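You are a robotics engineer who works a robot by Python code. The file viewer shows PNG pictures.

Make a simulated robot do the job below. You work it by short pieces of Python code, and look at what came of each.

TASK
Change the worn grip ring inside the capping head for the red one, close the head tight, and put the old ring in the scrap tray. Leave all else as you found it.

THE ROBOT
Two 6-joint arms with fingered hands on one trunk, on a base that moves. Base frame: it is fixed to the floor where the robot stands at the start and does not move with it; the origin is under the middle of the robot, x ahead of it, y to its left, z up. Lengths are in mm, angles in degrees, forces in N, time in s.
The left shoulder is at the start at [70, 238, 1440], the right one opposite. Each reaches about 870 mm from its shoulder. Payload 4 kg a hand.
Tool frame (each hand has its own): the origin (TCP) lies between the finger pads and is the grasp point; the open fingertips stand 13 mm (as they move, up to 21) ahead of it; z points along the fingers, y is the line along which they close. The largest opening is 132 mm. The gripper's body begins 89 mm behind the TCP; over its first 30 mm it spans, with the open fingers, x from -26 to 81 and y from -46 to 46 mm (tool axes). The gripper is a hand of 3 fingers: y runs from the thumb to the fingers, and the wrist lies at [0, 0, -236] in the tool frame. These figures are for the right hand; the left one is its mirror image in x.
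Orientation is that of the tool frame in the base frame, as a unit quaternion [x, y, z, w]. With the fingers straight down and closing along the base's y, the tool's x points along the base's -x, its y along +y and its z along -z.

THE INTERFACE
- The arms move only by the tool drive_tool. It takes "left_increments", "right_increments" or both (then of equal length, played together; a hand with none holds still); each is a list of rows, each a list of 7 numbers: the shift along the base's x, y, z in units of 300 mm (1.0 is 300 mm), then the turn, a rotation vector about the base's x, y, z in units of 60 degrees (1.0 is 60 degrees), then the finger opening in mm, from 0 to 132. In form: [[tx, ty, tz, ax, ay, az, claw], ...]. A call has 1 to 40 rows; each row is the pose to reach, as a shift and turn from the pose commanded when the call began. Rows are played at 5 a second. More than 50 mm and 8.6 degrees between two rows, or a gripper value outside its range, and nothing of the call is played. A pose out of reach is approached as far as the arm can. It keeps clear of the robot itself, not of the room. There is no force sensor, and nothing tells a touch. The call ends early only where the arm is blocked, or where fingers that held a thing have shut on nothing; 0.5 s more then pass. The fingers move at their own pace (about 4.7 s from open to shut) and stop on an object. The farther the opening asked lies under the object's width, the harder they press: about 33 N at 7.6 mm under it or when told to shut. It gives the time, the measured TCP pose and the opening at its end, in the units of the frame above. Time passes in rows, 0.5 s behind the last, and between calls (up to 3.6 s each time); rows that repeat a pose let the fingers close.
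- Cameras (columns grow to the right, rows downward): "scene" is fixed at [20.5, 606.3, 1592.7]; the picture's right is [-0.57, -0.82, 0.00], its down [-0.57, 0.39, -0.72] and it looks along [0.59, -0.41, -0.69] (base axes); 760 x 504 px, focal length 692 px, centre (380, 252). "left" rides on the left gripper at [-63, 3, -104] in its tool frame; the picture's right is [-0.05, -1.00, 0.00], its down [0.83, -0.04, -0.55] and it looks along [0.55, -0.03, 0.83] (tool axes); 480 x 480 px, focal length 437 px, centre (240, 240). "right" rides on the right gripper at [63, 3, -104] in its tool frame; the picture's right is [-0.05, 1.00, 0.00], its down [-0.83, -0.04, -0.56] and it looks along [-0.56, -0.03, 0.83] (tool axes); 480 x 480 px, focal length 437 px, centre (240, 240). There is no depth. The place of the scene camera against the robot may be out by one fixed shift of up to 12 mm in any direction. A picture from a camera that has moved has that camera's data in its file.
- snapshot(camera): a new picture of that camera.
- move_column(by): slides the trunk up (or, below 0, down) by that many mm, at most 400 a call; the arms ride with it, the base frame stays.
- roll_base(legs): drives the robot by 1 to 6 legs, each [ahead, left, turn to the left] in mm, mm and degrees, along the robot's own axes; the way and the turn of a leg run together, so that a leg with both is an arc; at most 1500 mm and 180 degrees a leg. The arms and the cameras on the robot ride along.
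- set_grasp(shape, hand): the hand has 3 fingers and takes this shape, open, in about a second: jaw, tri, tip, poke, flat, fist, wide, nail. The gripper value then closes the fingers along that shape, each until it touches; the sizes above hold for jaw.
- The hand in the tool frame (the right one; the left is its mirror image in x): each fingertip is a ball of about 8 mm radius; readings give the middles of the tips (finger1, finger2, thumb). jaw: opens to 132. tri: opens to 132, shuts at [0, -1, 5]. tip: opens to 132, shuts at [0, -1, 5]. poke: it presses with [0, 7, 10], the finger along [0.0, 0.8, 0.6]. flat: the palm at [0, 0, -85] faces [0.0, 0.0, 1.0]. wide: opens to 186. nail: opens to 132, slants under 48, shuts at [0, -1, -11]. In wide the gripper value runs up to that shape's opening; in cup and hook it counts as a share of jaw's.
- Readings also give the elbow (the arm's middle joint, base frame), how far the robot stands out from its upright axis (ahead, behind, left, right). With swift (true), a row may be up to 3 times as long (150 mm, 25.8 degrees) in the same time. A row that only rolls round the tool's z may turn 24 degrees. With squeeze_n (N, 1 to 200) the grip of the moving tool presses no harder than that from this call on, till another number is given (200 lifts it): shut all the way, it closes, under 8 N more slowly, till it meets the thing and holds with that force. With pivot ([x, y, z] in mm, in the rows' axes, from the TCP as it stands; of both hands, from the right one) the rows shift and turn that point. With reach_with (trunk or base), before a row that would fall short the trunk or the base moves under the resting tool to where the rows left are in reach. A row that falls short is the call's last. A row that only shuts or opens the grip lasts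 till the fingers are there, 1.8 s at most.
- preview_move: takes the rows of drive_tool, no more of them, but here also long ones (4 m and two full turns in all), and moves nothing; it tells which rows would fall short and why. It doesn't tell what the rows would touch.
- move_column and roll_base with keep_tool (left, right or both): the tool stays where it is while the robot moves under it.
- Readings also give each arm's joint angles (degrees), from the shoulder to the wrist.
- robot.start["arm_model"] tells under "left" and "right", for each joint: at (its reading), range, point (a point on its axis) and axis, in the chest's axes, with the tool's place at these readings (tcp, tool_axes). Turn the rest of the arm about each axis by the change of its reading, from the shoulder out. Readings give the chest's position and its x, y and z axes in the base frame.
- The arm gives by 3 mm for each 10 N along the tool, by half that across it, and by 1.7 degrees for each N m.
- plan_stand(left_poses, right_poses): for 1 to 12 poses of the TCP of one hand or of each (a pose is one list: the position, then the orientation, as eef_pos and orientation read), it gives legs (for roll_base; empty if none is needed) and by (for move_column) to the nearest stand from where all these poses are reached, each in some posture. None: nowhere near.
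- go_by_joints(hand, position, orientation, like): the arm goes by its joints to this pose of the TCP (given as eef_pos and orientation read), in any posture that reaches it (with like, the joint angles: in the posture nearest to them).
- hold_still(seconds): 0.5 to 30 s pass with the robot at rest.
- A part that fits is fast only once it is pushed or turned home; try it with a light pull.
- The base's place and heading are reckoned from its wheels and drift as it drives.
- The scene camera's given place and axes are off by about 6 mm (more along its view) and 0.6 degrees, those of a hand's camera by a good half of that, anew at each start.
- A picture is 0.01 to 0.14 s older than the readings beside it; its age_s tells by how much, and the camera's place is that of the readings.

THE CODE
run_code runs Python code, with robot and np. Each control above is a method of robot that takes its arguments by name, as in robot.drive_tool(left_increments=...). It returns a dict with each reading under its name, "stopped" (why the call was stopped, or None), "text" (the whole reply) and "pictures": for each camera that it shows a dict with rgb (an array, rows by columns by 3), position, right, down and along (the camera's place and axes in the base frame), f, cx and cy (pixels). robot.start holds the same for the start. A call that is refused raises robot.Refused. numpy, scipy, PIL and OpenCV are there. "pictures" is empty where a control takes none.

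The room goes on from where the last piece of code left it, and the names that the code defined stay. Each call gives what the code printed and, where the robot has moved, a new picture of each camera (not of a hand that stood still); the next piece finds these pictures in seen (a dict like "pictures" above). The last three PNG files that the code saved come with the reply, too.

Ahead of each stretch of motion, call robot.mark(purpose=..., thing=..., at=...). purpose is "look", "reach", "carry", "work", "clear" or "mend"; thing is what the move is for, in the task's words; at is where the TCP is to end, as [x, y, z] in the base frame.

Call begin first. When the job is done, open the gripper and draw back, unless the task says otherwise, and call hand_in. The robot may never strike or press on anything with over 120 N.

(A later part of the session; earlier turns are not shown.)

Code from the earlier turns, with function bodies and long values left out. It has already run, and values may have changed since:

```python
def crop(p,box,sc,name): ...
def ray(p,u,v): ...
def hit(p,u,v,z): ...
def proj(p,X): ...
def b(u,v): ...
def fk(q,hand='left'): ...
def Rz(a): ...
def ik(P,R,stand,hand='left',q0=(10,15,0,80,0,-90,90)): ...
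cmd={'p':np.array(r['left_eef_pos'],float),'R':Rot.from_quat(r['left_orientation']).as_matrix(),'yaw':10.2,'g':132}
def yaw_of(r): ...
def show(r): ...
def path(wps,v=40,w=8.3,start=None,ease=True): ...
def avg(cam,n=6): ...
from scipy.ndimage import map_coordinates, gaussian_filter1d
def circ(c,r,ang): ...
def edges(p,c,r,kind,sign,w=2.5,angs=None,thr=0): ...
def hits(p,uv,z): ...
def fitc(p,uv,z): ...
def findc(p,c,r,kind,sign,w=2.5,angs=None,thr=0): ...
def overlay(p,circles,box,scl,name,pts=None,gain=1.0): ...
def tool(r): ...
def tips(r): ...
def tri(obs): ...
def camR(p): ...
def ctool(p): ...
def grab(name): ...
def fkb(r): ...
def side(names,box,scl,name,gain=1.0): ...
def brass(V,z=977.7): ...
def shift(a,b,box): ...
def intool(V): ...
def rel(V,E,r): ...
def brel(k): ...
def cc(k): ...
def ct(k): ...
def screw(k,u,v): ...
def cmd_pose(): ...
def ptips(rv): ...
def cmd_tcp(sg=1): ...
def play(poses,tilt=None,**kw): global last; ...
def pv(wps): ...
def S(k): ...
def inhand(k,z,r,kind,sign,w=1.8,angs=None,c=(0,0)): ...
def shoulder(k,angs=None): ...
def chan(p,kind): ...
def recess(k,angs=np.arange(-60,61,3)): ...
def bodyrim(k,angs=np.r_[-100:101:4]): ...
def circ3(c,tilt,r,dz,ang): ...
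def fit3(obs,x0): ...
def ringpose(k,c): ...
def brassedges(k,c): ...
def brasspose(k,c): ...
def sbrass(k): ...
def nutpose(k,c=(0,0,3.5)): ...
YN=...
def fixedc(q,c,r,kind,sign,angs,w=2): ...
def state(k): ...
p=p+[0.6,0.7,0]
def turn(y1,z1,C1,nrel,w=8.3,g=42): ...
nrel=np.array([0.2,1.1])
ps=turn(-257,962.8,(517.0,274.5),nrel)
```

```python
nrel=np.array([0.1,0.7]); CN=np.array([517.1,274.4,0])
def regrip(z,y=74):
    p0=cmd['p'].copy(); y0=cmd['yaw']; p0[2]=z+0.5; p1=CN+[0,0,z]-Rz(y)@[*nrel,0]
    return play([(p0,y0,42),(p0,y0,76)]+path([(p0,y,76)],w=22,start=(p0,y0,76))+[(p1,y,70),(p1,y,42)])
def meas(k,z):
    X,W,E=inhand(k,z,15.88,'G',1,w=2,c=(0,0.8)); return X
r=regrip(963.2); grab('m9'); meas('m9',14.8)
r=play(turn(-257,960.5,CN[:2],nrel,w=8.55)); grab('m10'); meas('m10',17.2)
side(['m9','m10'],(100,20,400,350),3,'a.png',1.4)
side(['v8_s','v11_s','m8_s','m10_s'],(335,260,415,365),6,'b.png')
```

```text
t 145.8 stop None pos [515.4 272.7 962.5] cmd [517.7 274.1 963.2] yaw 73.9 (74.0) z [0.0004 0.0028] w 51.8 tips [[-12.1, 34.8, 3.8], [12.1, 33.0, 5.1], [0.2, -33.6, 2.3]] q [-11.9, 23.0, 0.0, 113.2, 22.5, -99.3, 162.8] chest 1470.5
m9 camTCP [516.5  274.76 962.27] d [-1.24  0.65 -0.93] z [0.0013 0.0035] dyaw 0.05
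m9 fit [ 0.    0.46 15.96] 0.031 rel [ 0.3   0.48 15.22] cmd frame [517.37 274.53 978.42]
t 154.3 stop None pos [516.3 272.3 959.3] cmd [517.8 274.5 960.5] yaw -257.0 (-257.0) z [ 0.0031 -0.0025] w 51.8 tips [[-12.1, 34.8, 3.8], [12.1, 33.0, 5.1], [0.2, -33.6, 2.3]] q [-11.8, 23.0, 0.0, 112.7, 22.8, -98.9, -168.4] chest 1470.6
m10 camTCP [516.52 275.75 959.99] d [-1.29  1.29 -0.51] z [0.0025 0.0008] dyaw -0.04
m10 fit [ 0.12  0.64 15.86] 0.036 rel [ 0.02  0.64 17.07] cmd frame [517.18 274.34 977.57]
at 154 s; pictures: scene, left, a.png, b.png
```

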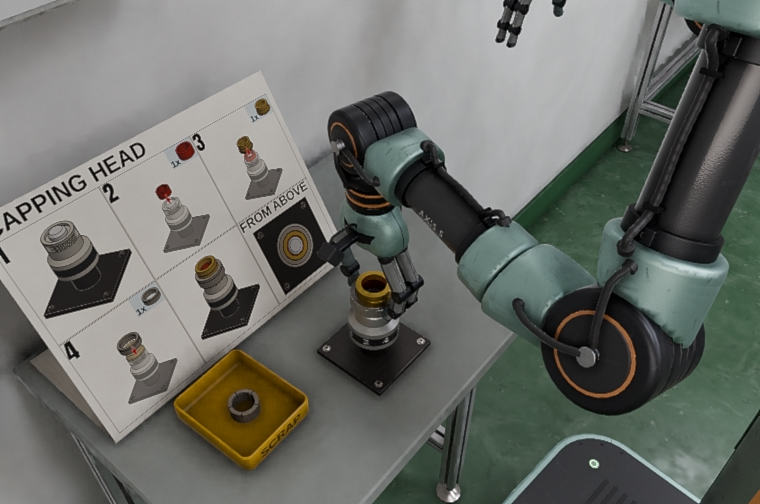

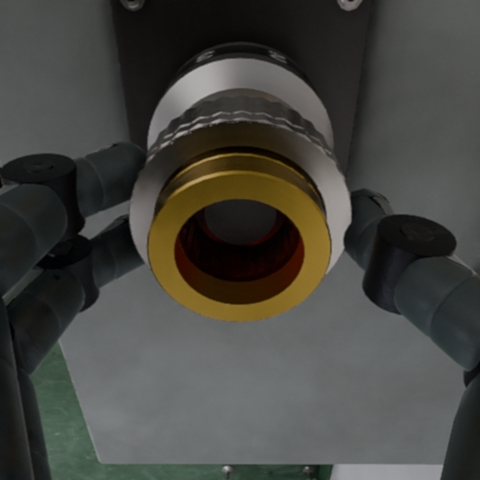

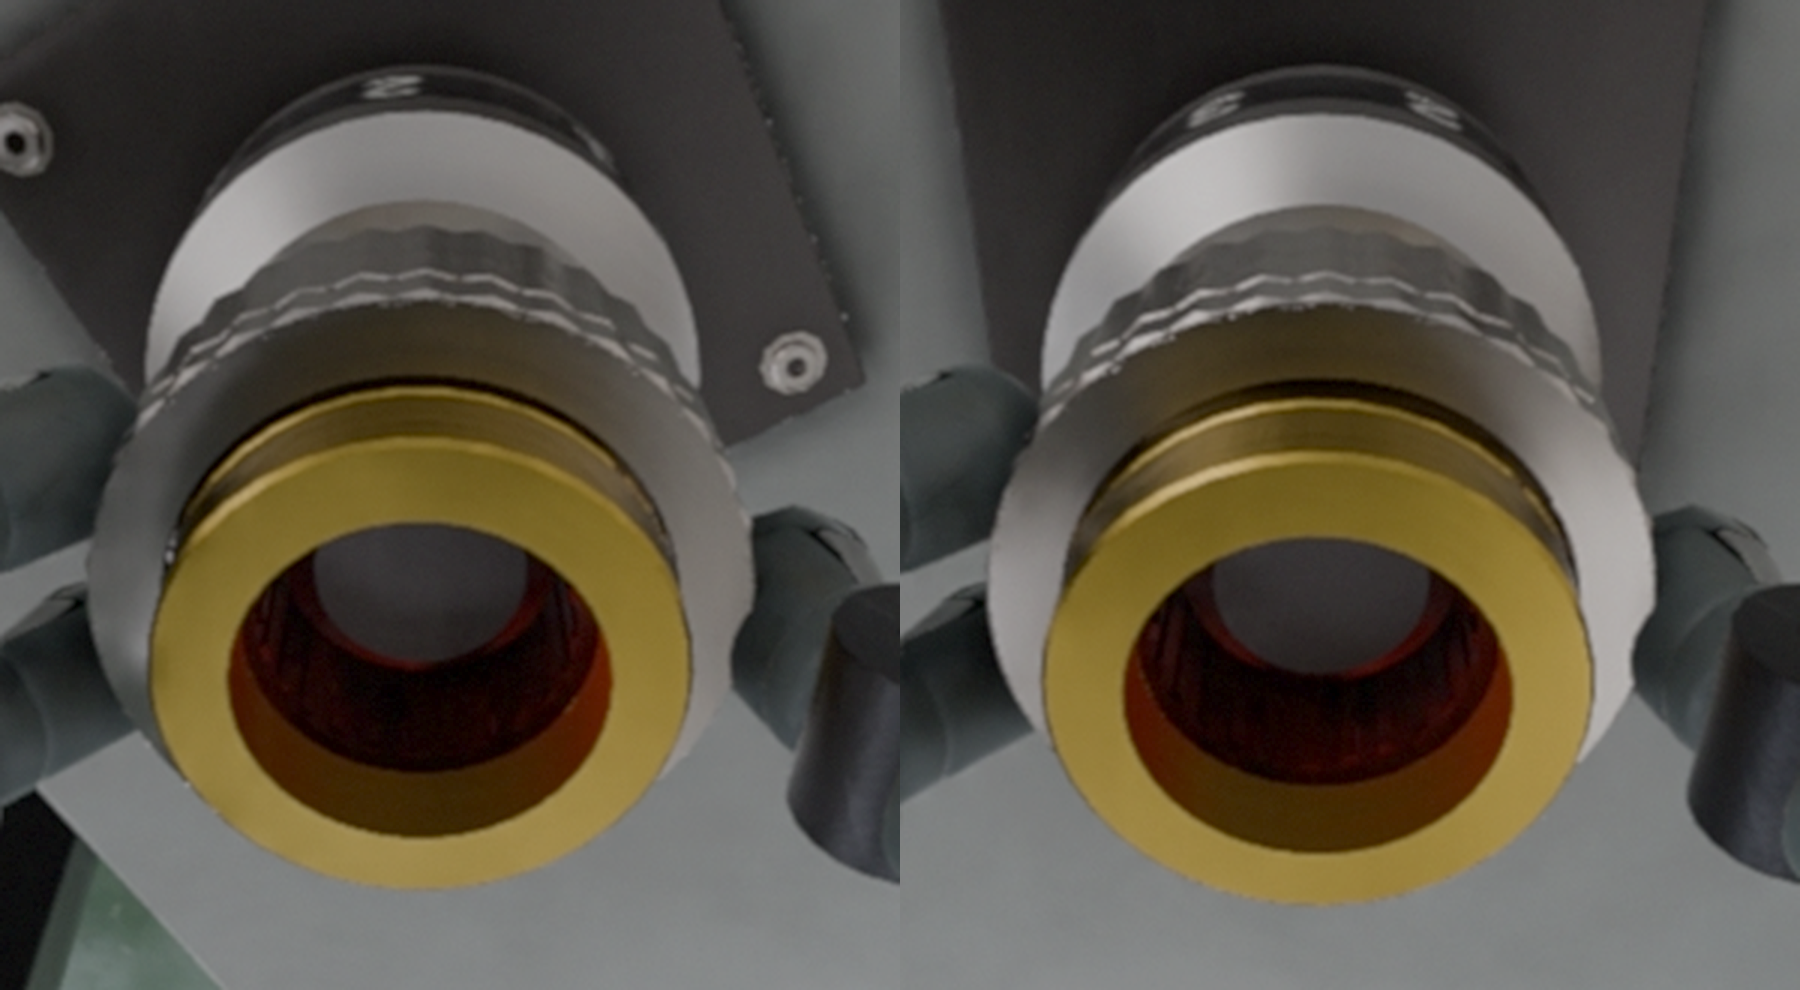

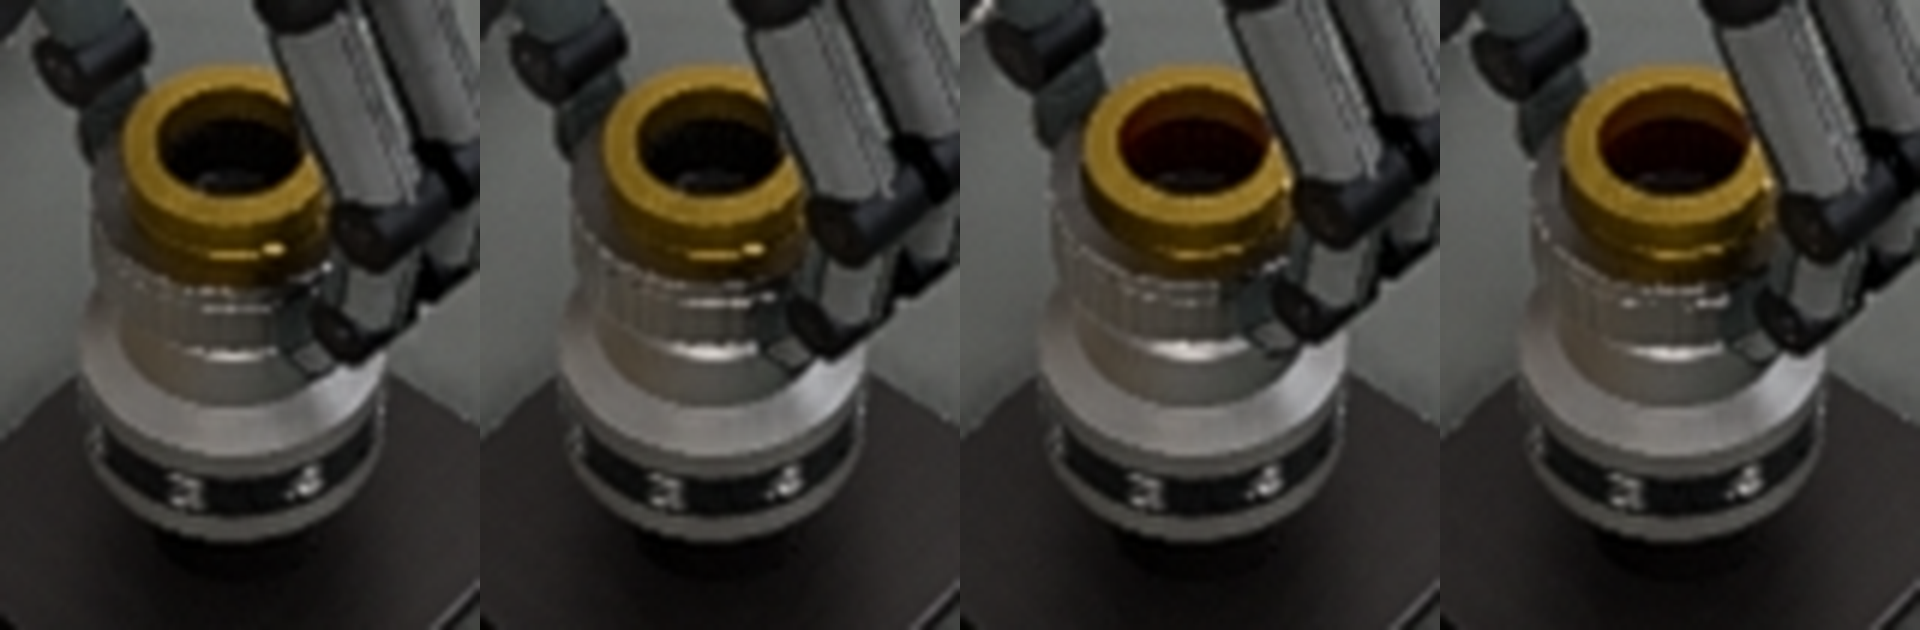

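```python
r=regrip(960.3); grab('m11'); meas('m11',17.8)
r=play(turn(-257,958.0,CN[:2],nrel,w=8.55)); grab('m12'); meas('m12',20)
side(['m11','m12'],(100,20,400,350),3,'a.png',1.4)
side(['v4_s','v8_s','m10_s','m12_s'],(335,260,415,365),6,'b.png')
```

```text
t 160.9 stop None pos [515.9 271.4 959.5] cmd [517.7 274.1 960.3] yaw 73.9 (74.0) z [-0.0032 -0.0024] w 51.3 tips [[-11.9, 34.1, 5.1], [11.7, 34.4, 4.9], [-0.6, -33.9, 4.5]] q [-11.8, 22.8, 0.0, 112.4, 22.7, -99.0, 162.4] chest 1470.5
m11 camTCP [516.72 274.16 959.31] d [-1.02  0.05 -0.99] z [-0.0023 -0.0028] dyaw -0.14
m11 fit [ 0.23  0.65 15.97] 0.038 rel [ 0.57  0.67 18.27] cmd frame [517.26 274.84 978.57]
t 169.4 stop None pos [515.6 272.5 956.2] cmd [517.8 274.5 958. ] yaw -256.9 (-257.0) z [ 0.0006 -0.0056] w 51.0 tips [[-11.9, 34.1, 5.1], [12.3, 32.2, 4.8], [-0.6, -33.9, 4.5]] q [-11.8, 22.9, 0.0, 112.1, 22.9, -98.4, -168.5] chest 1470.6
m12 camTCP [517.1  274.28 957.31] d [-0.7  -0.18 -0.69] z [ 0.0012 -0.0049] dyaw -0.02
m12 fit [ 0.59  0.73 15.89] 0.038 rel [ 0.62  0.73 20.04] cmd frame [516.95 274.9  978.04]
at 169 s; pictures: scene, left, a.png, b.png
```

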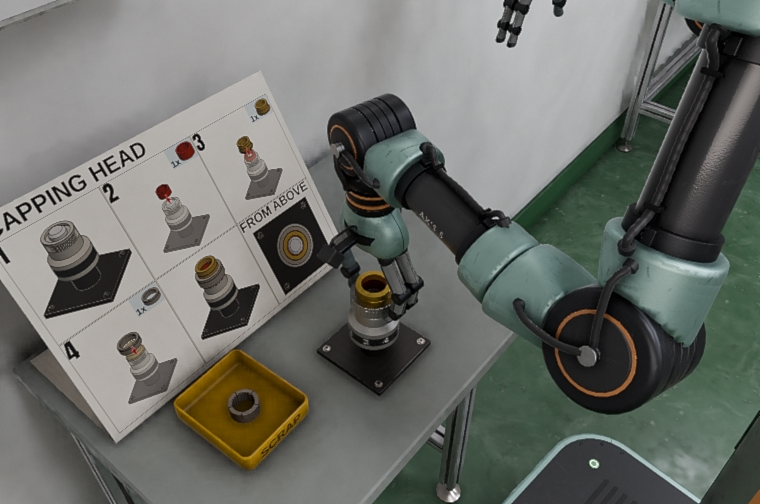

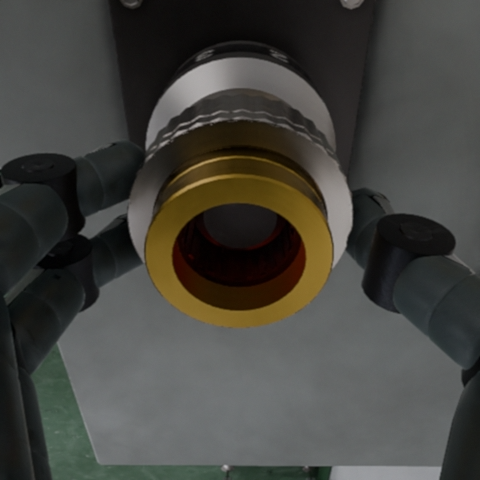

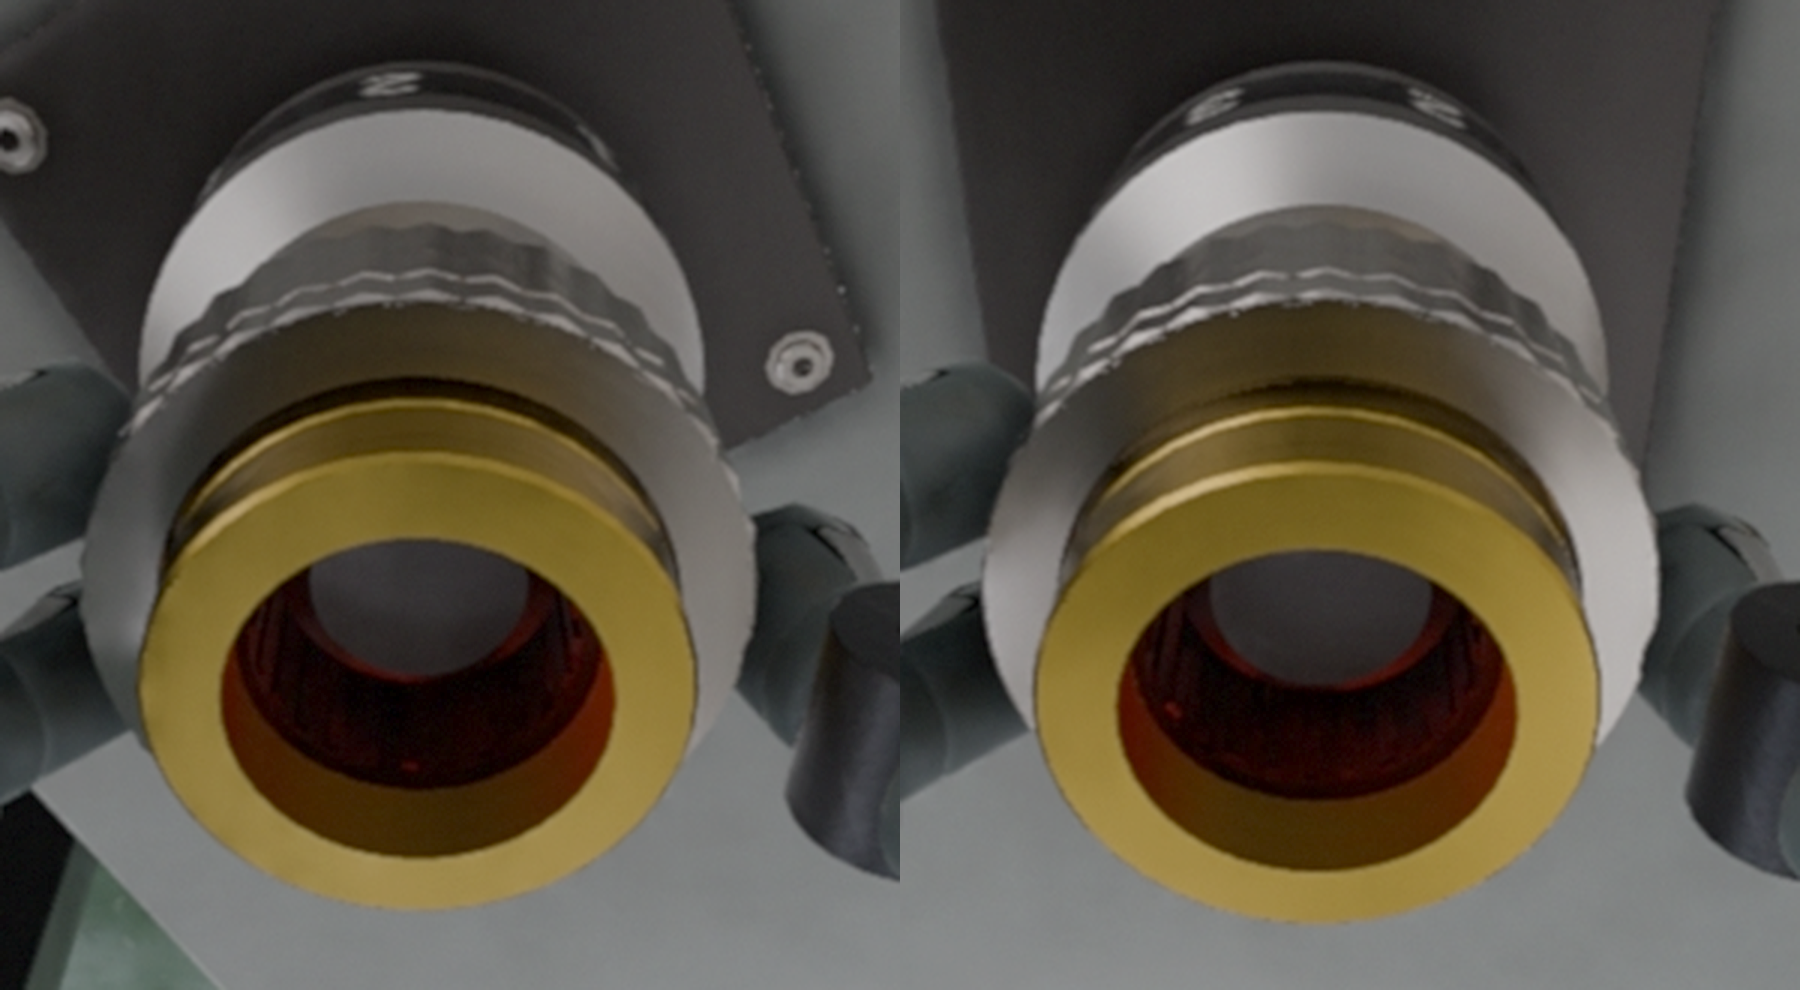

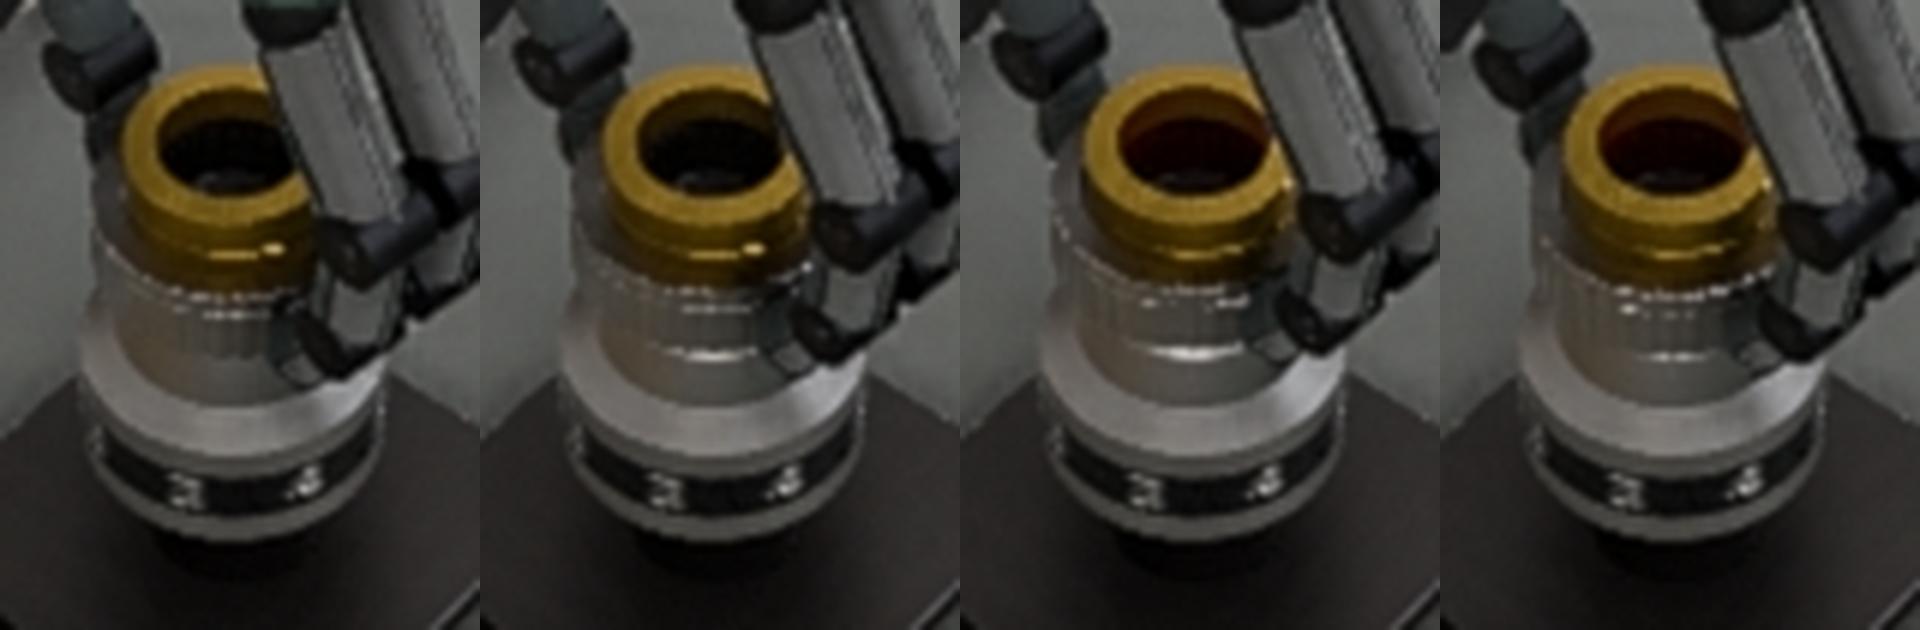

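```python
def knurl(k,zt):
    q=ct(k); I=chan(q,'g'); an=np.arange(-36,36,0.5); pos=[]
    for a in an:
        zz=np.linspace(zt-9,zt-3.2,60); uv=proj(q,np.stack([0.3+29.3*np.cos(np.radians(a))+0*zz,0.6+29.3*np.sin(np.radians(a))+0*zz,zz],1))
        v=map_coordinates(I,[uv[:,1]-.5,uv[:,0]-.5],order=1); w=np.maximum(v-np.median(v),0)**2; pos.append((w*zz).sum()/w.sum())
    pos=np.array(pos); pos-=np.polyval(np.polyfit(an,pos,2),an)
    F={n:(pos*np.exp(1j*n*np.radians(an))).mean() for n in range(24,44)}; n=max(F,key=lambda n:abs(F[n]))
    print(k,'knurl n',n,'amp',round(abs(F[n]),2),'phase deg',round(np.degrees(np.angle(-F[n]))/n,2))
r=regrip(957.8); grab('m13'); meas('m13',20.3)
r=play(turn(-60,956.8,CN[:2],nrel)); grab('m14'); meas('m14',21)
for k in ('m11','m12','m13','m14'): knurl(k,5.6)
side(['m13','m14'],(100,20,400,350),3,'a.png',1.4)
side(['v2_s','m14_s'],(335,260,415,365),10,'b.png')
```

```text
t 175.7 stop None pos [516.2 273.  957.7] cmd [517.7 274.1 957.8] yaw 73.6 (74.0) z [-0.002 -0.004] w 51.4 tips [[-11.9, 34.1, 5.1], [12.3, 32.2, 4.8], [0.3, -33.9, 3.5]] q [-11.8, 22.8, 0.0, 112.1, 22.7, -98.6, 162.0] chest 1470.5
m13 camTCP [516.79 275.79 958.26] d [-0.95  1.68  0.46] z [-0.0024 -0.002 ] dyaw -0.35
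m13 fit [-0.72  0.3  15.88] 0.036 rel [-0.71  0.3  20.31] cmd frame [517.26 273.51 978.11]
t 179.7 stop None pos [514.1 273.3 955.4] cmd [516.4 274.1 956.8] yaw -60.2 (-60.0) z [0.002  0.0035] w 51.2 tips [[-11.9, 34.1, 5.1], [12.3, 32.2, 4.8], [0.3, -33.9, 3.5]] q [-12.3, 22.7, 0.0, 112.4, 22.0, -98.2, 28.2] chest 1470.6
m14 camTCP [516.15 274.28 956.29] d [-0.29  0.15 -0.51] z [0.0015 0.0045] dyaw -0.1
m14 fit [-0.22  0.22 15.94] 0.04 rel [ 0.04  0.24 21.34] cmd frame [516.67 274.22 978.14]
m11 knurl n 34 amp 0.72 phase deg -3.91
m12 knurl n 34 amp 0.64 phase deg -3.46
m13 knurl n 35 amp 0.3 phase deg 0.81
m14 knurl n 35 amp 0.17 phase deg 1.45
at 180 s; pictures: scene, left, a.png, b.png
```

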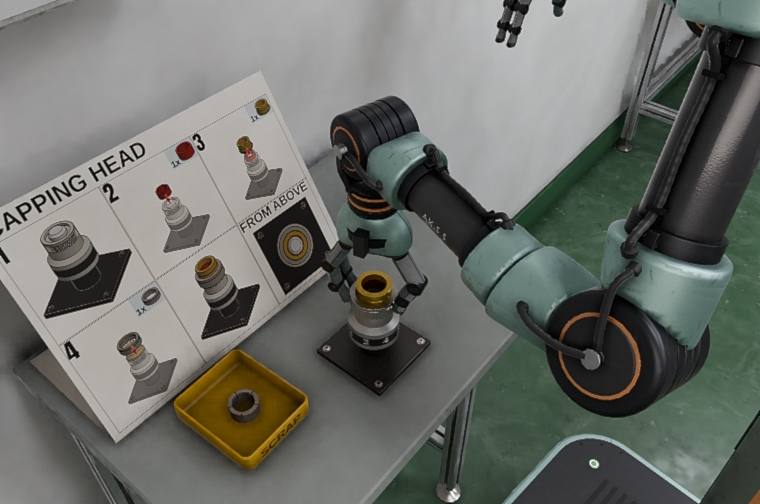

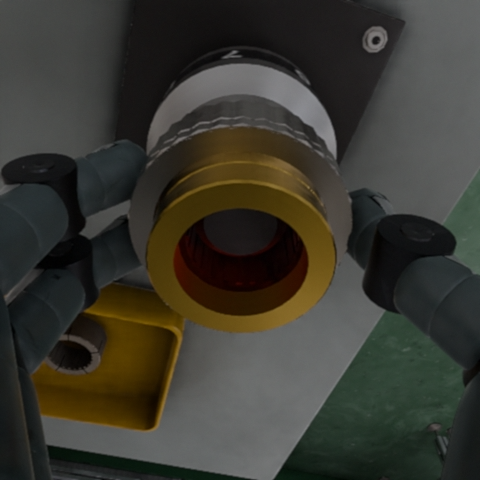

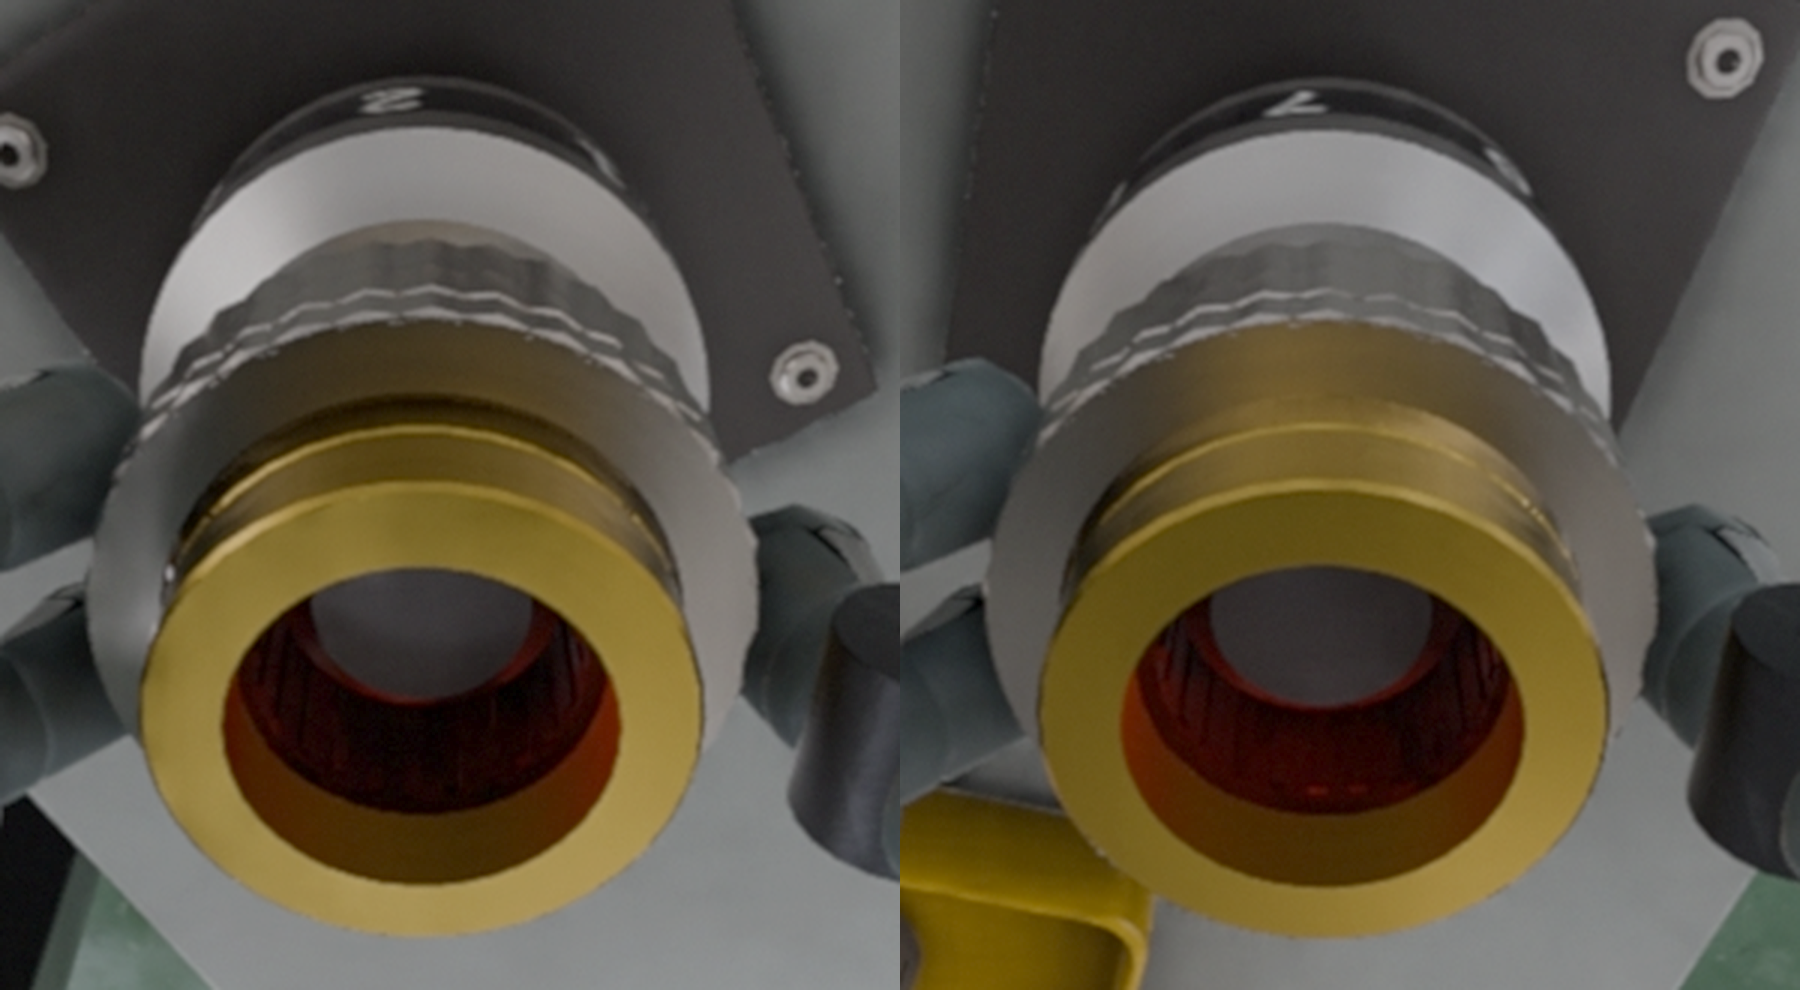

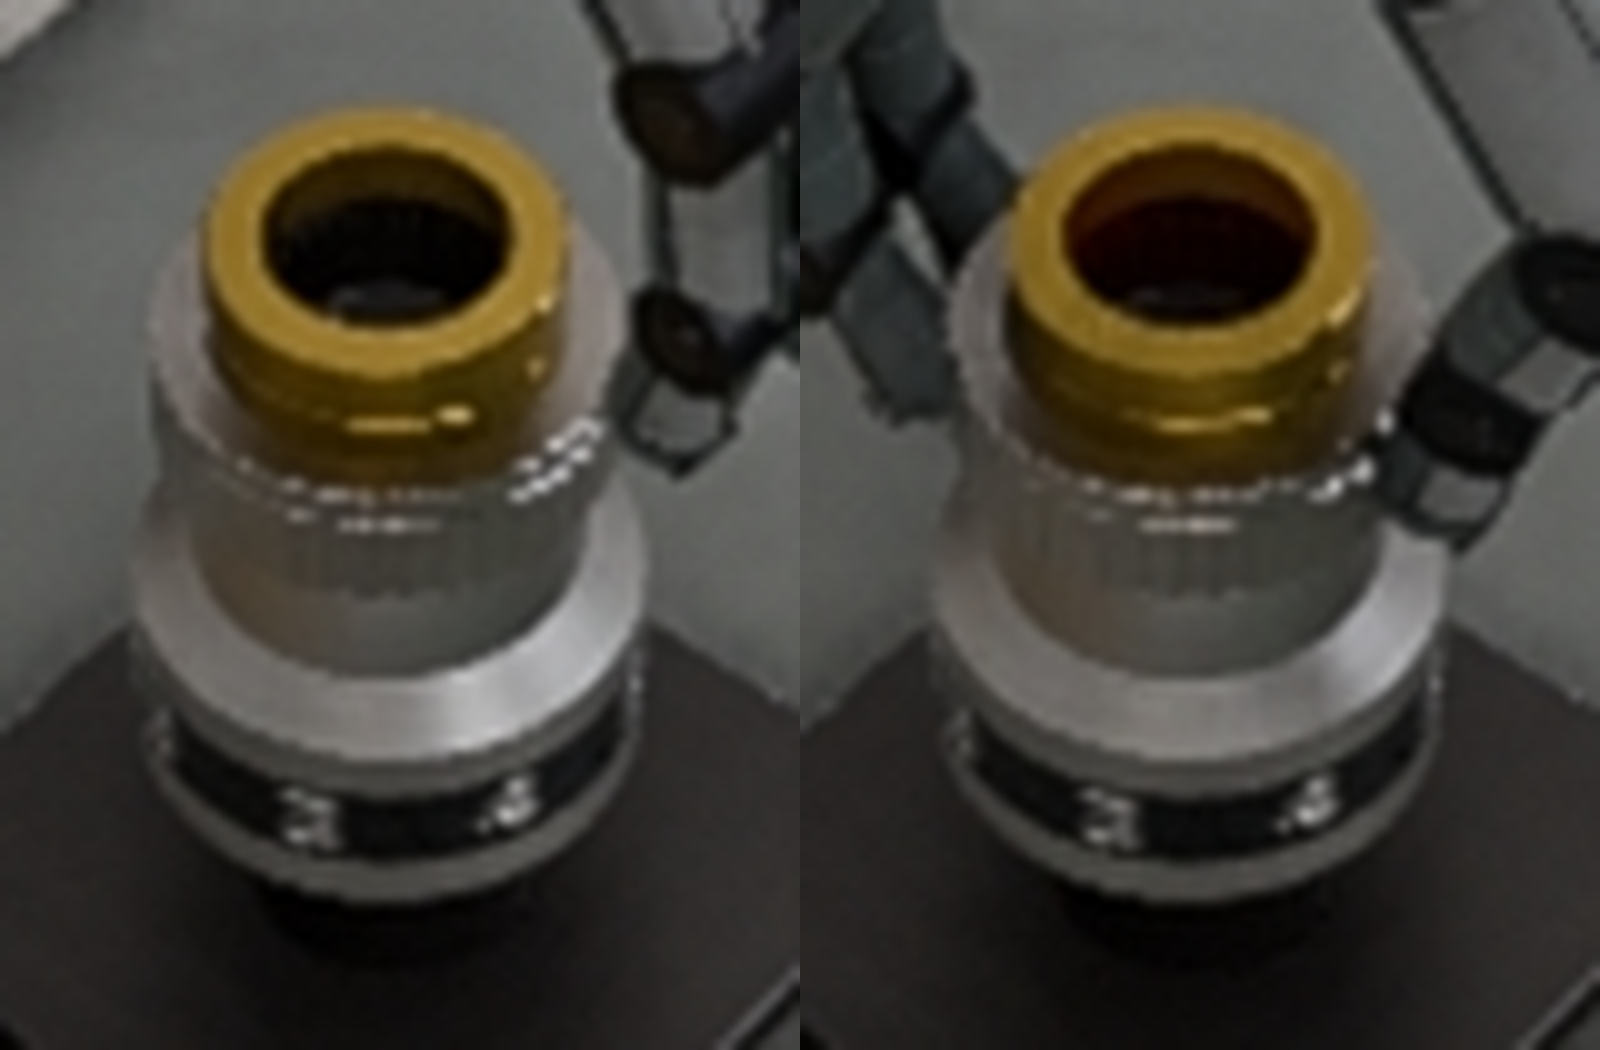

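```python
r=play(turn(-95,956.5,CN[:2],nrel,w=5)); grab('m15'); meas('m15',21.4)
for k in ('m13','m14','m15'): knurl(k,7)
side(['m14','m15'],(100,20,400,350),3,'a.png',1.4)
side(['m14_s','m15_s'],(335,260,415,365),10,'b.png')
```

```text
t 181.7 stop None pos [514.3 274.6 956.2] cmd [516.4 274.6 956.5] yaw -94.8 (-95.0) z [ 0.0042 -0.0016] w 51.2 tips [[-11.9, 34.1, 5.1], [12.3, 32.2, 4.8], [0.3, -33.9, 3.5]] q [-12.4, 23.3, 0.0, 112.2, 22.9, -97.6, -6.2] chest 1470.4
m15 camTCP [515.34 275.35 956.36] d [-1.07  0.79 -0.14] z [ 0.0043 -0.0008] dyaw 0.09
m15 fit [ 0.11  0.35 15.96] 0.044 rel [ 0.42  0.37 21.81] cmd frame [516.74 274.11 978.31]
m13 knurl n 35 amp 0.4 phase deg 0.85
m14 knurl n 35 amp 0.32 phase deg 1.34
m15 knurl n 35 amp 0.31 phase deg 1.57
at 182 s; pictures: scene, left, a.png, b.png
```

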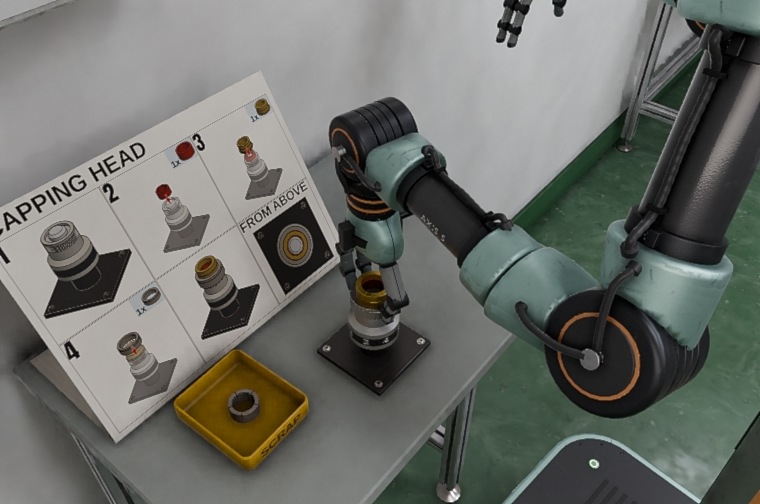

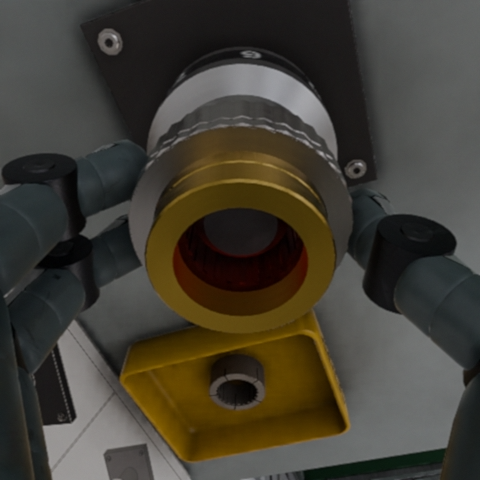

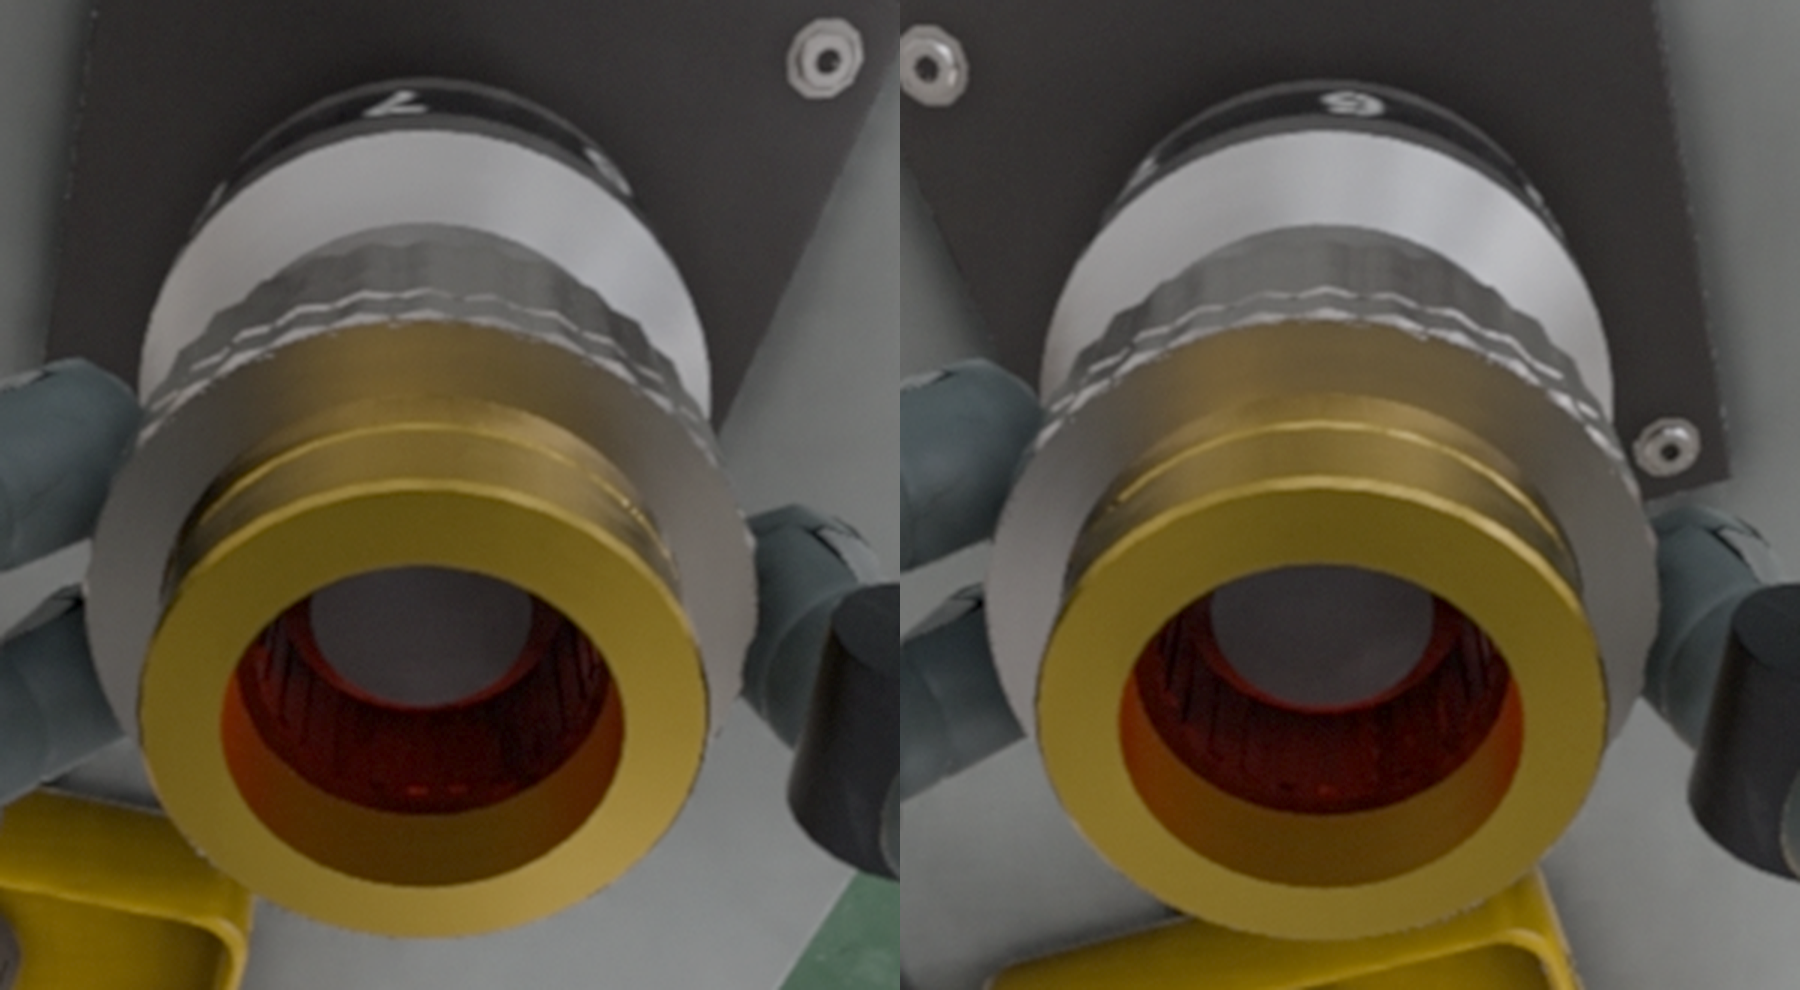

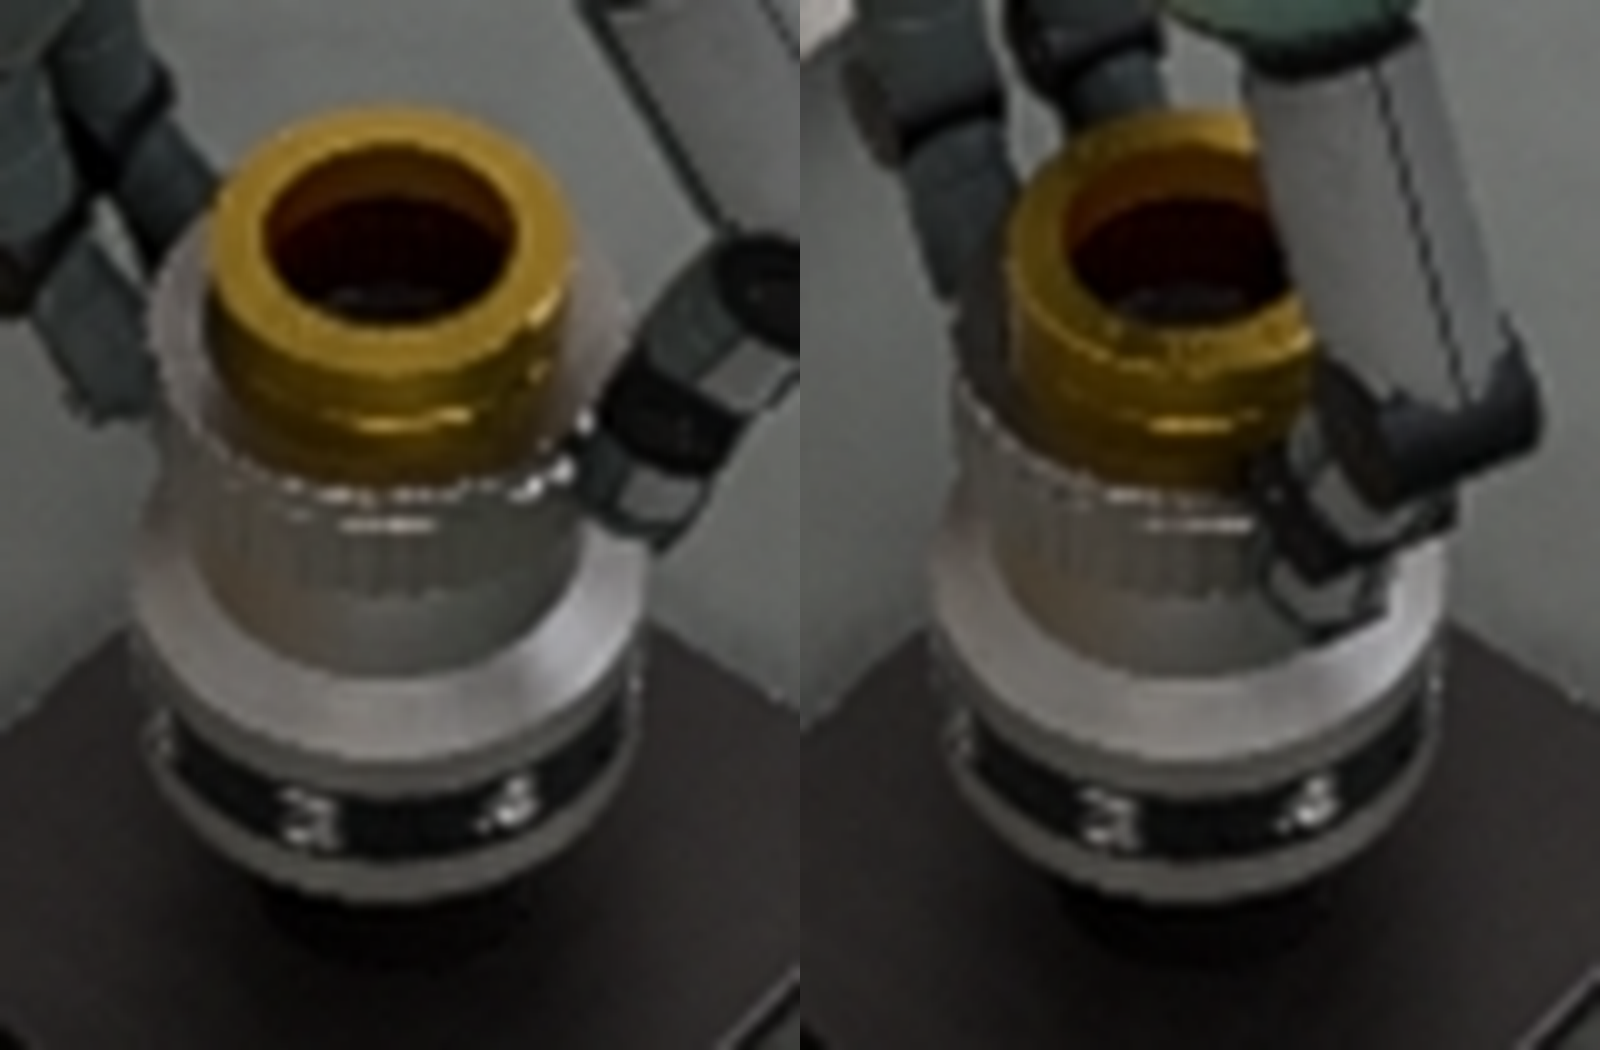

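```python
r=play(turn(-130,956.2,CN[:2],nrel,w=5)); grab('m16'); meas('m16',21.8)
for k in ('m15','m16'): knurl(k,7)
side(['m15','m16'],(100,20,400,350),3,'a.png',1.4)
```

```text
t 183.7 stop None pos [515.7 275.3 955.9] cmd [516.6 274.9 956.2] yaw -127.8 (-130.0) z [0.0054 0.0026] w 51.3 tips [[-11.9, 34.1, 5.1], [11.1, 31.7, 4.4], [0.3, -33.9, 3.5]] q [-12.3, 23.3, 0.0, 112.3, 22.7, -97.7, -39.3] chest 1471.6
m16 camTCP [516.91 278.2  956.02] d [ 0.29  3.27 -0.18] z [0.0058 0.0022] dyaw 2.13
m16 fit [ 1.7   0.77 15.85] 0.041 rel [ 1.6   0.77 21.66] cmd frame [516.19 273.21 977.86]
m15 knurl n 35 amp 0.31 phase deg 1.57
m16 knurl n 36 amp 0.25 phase deg -1.67
at 184 s; pictures: scene, left, a.png
```

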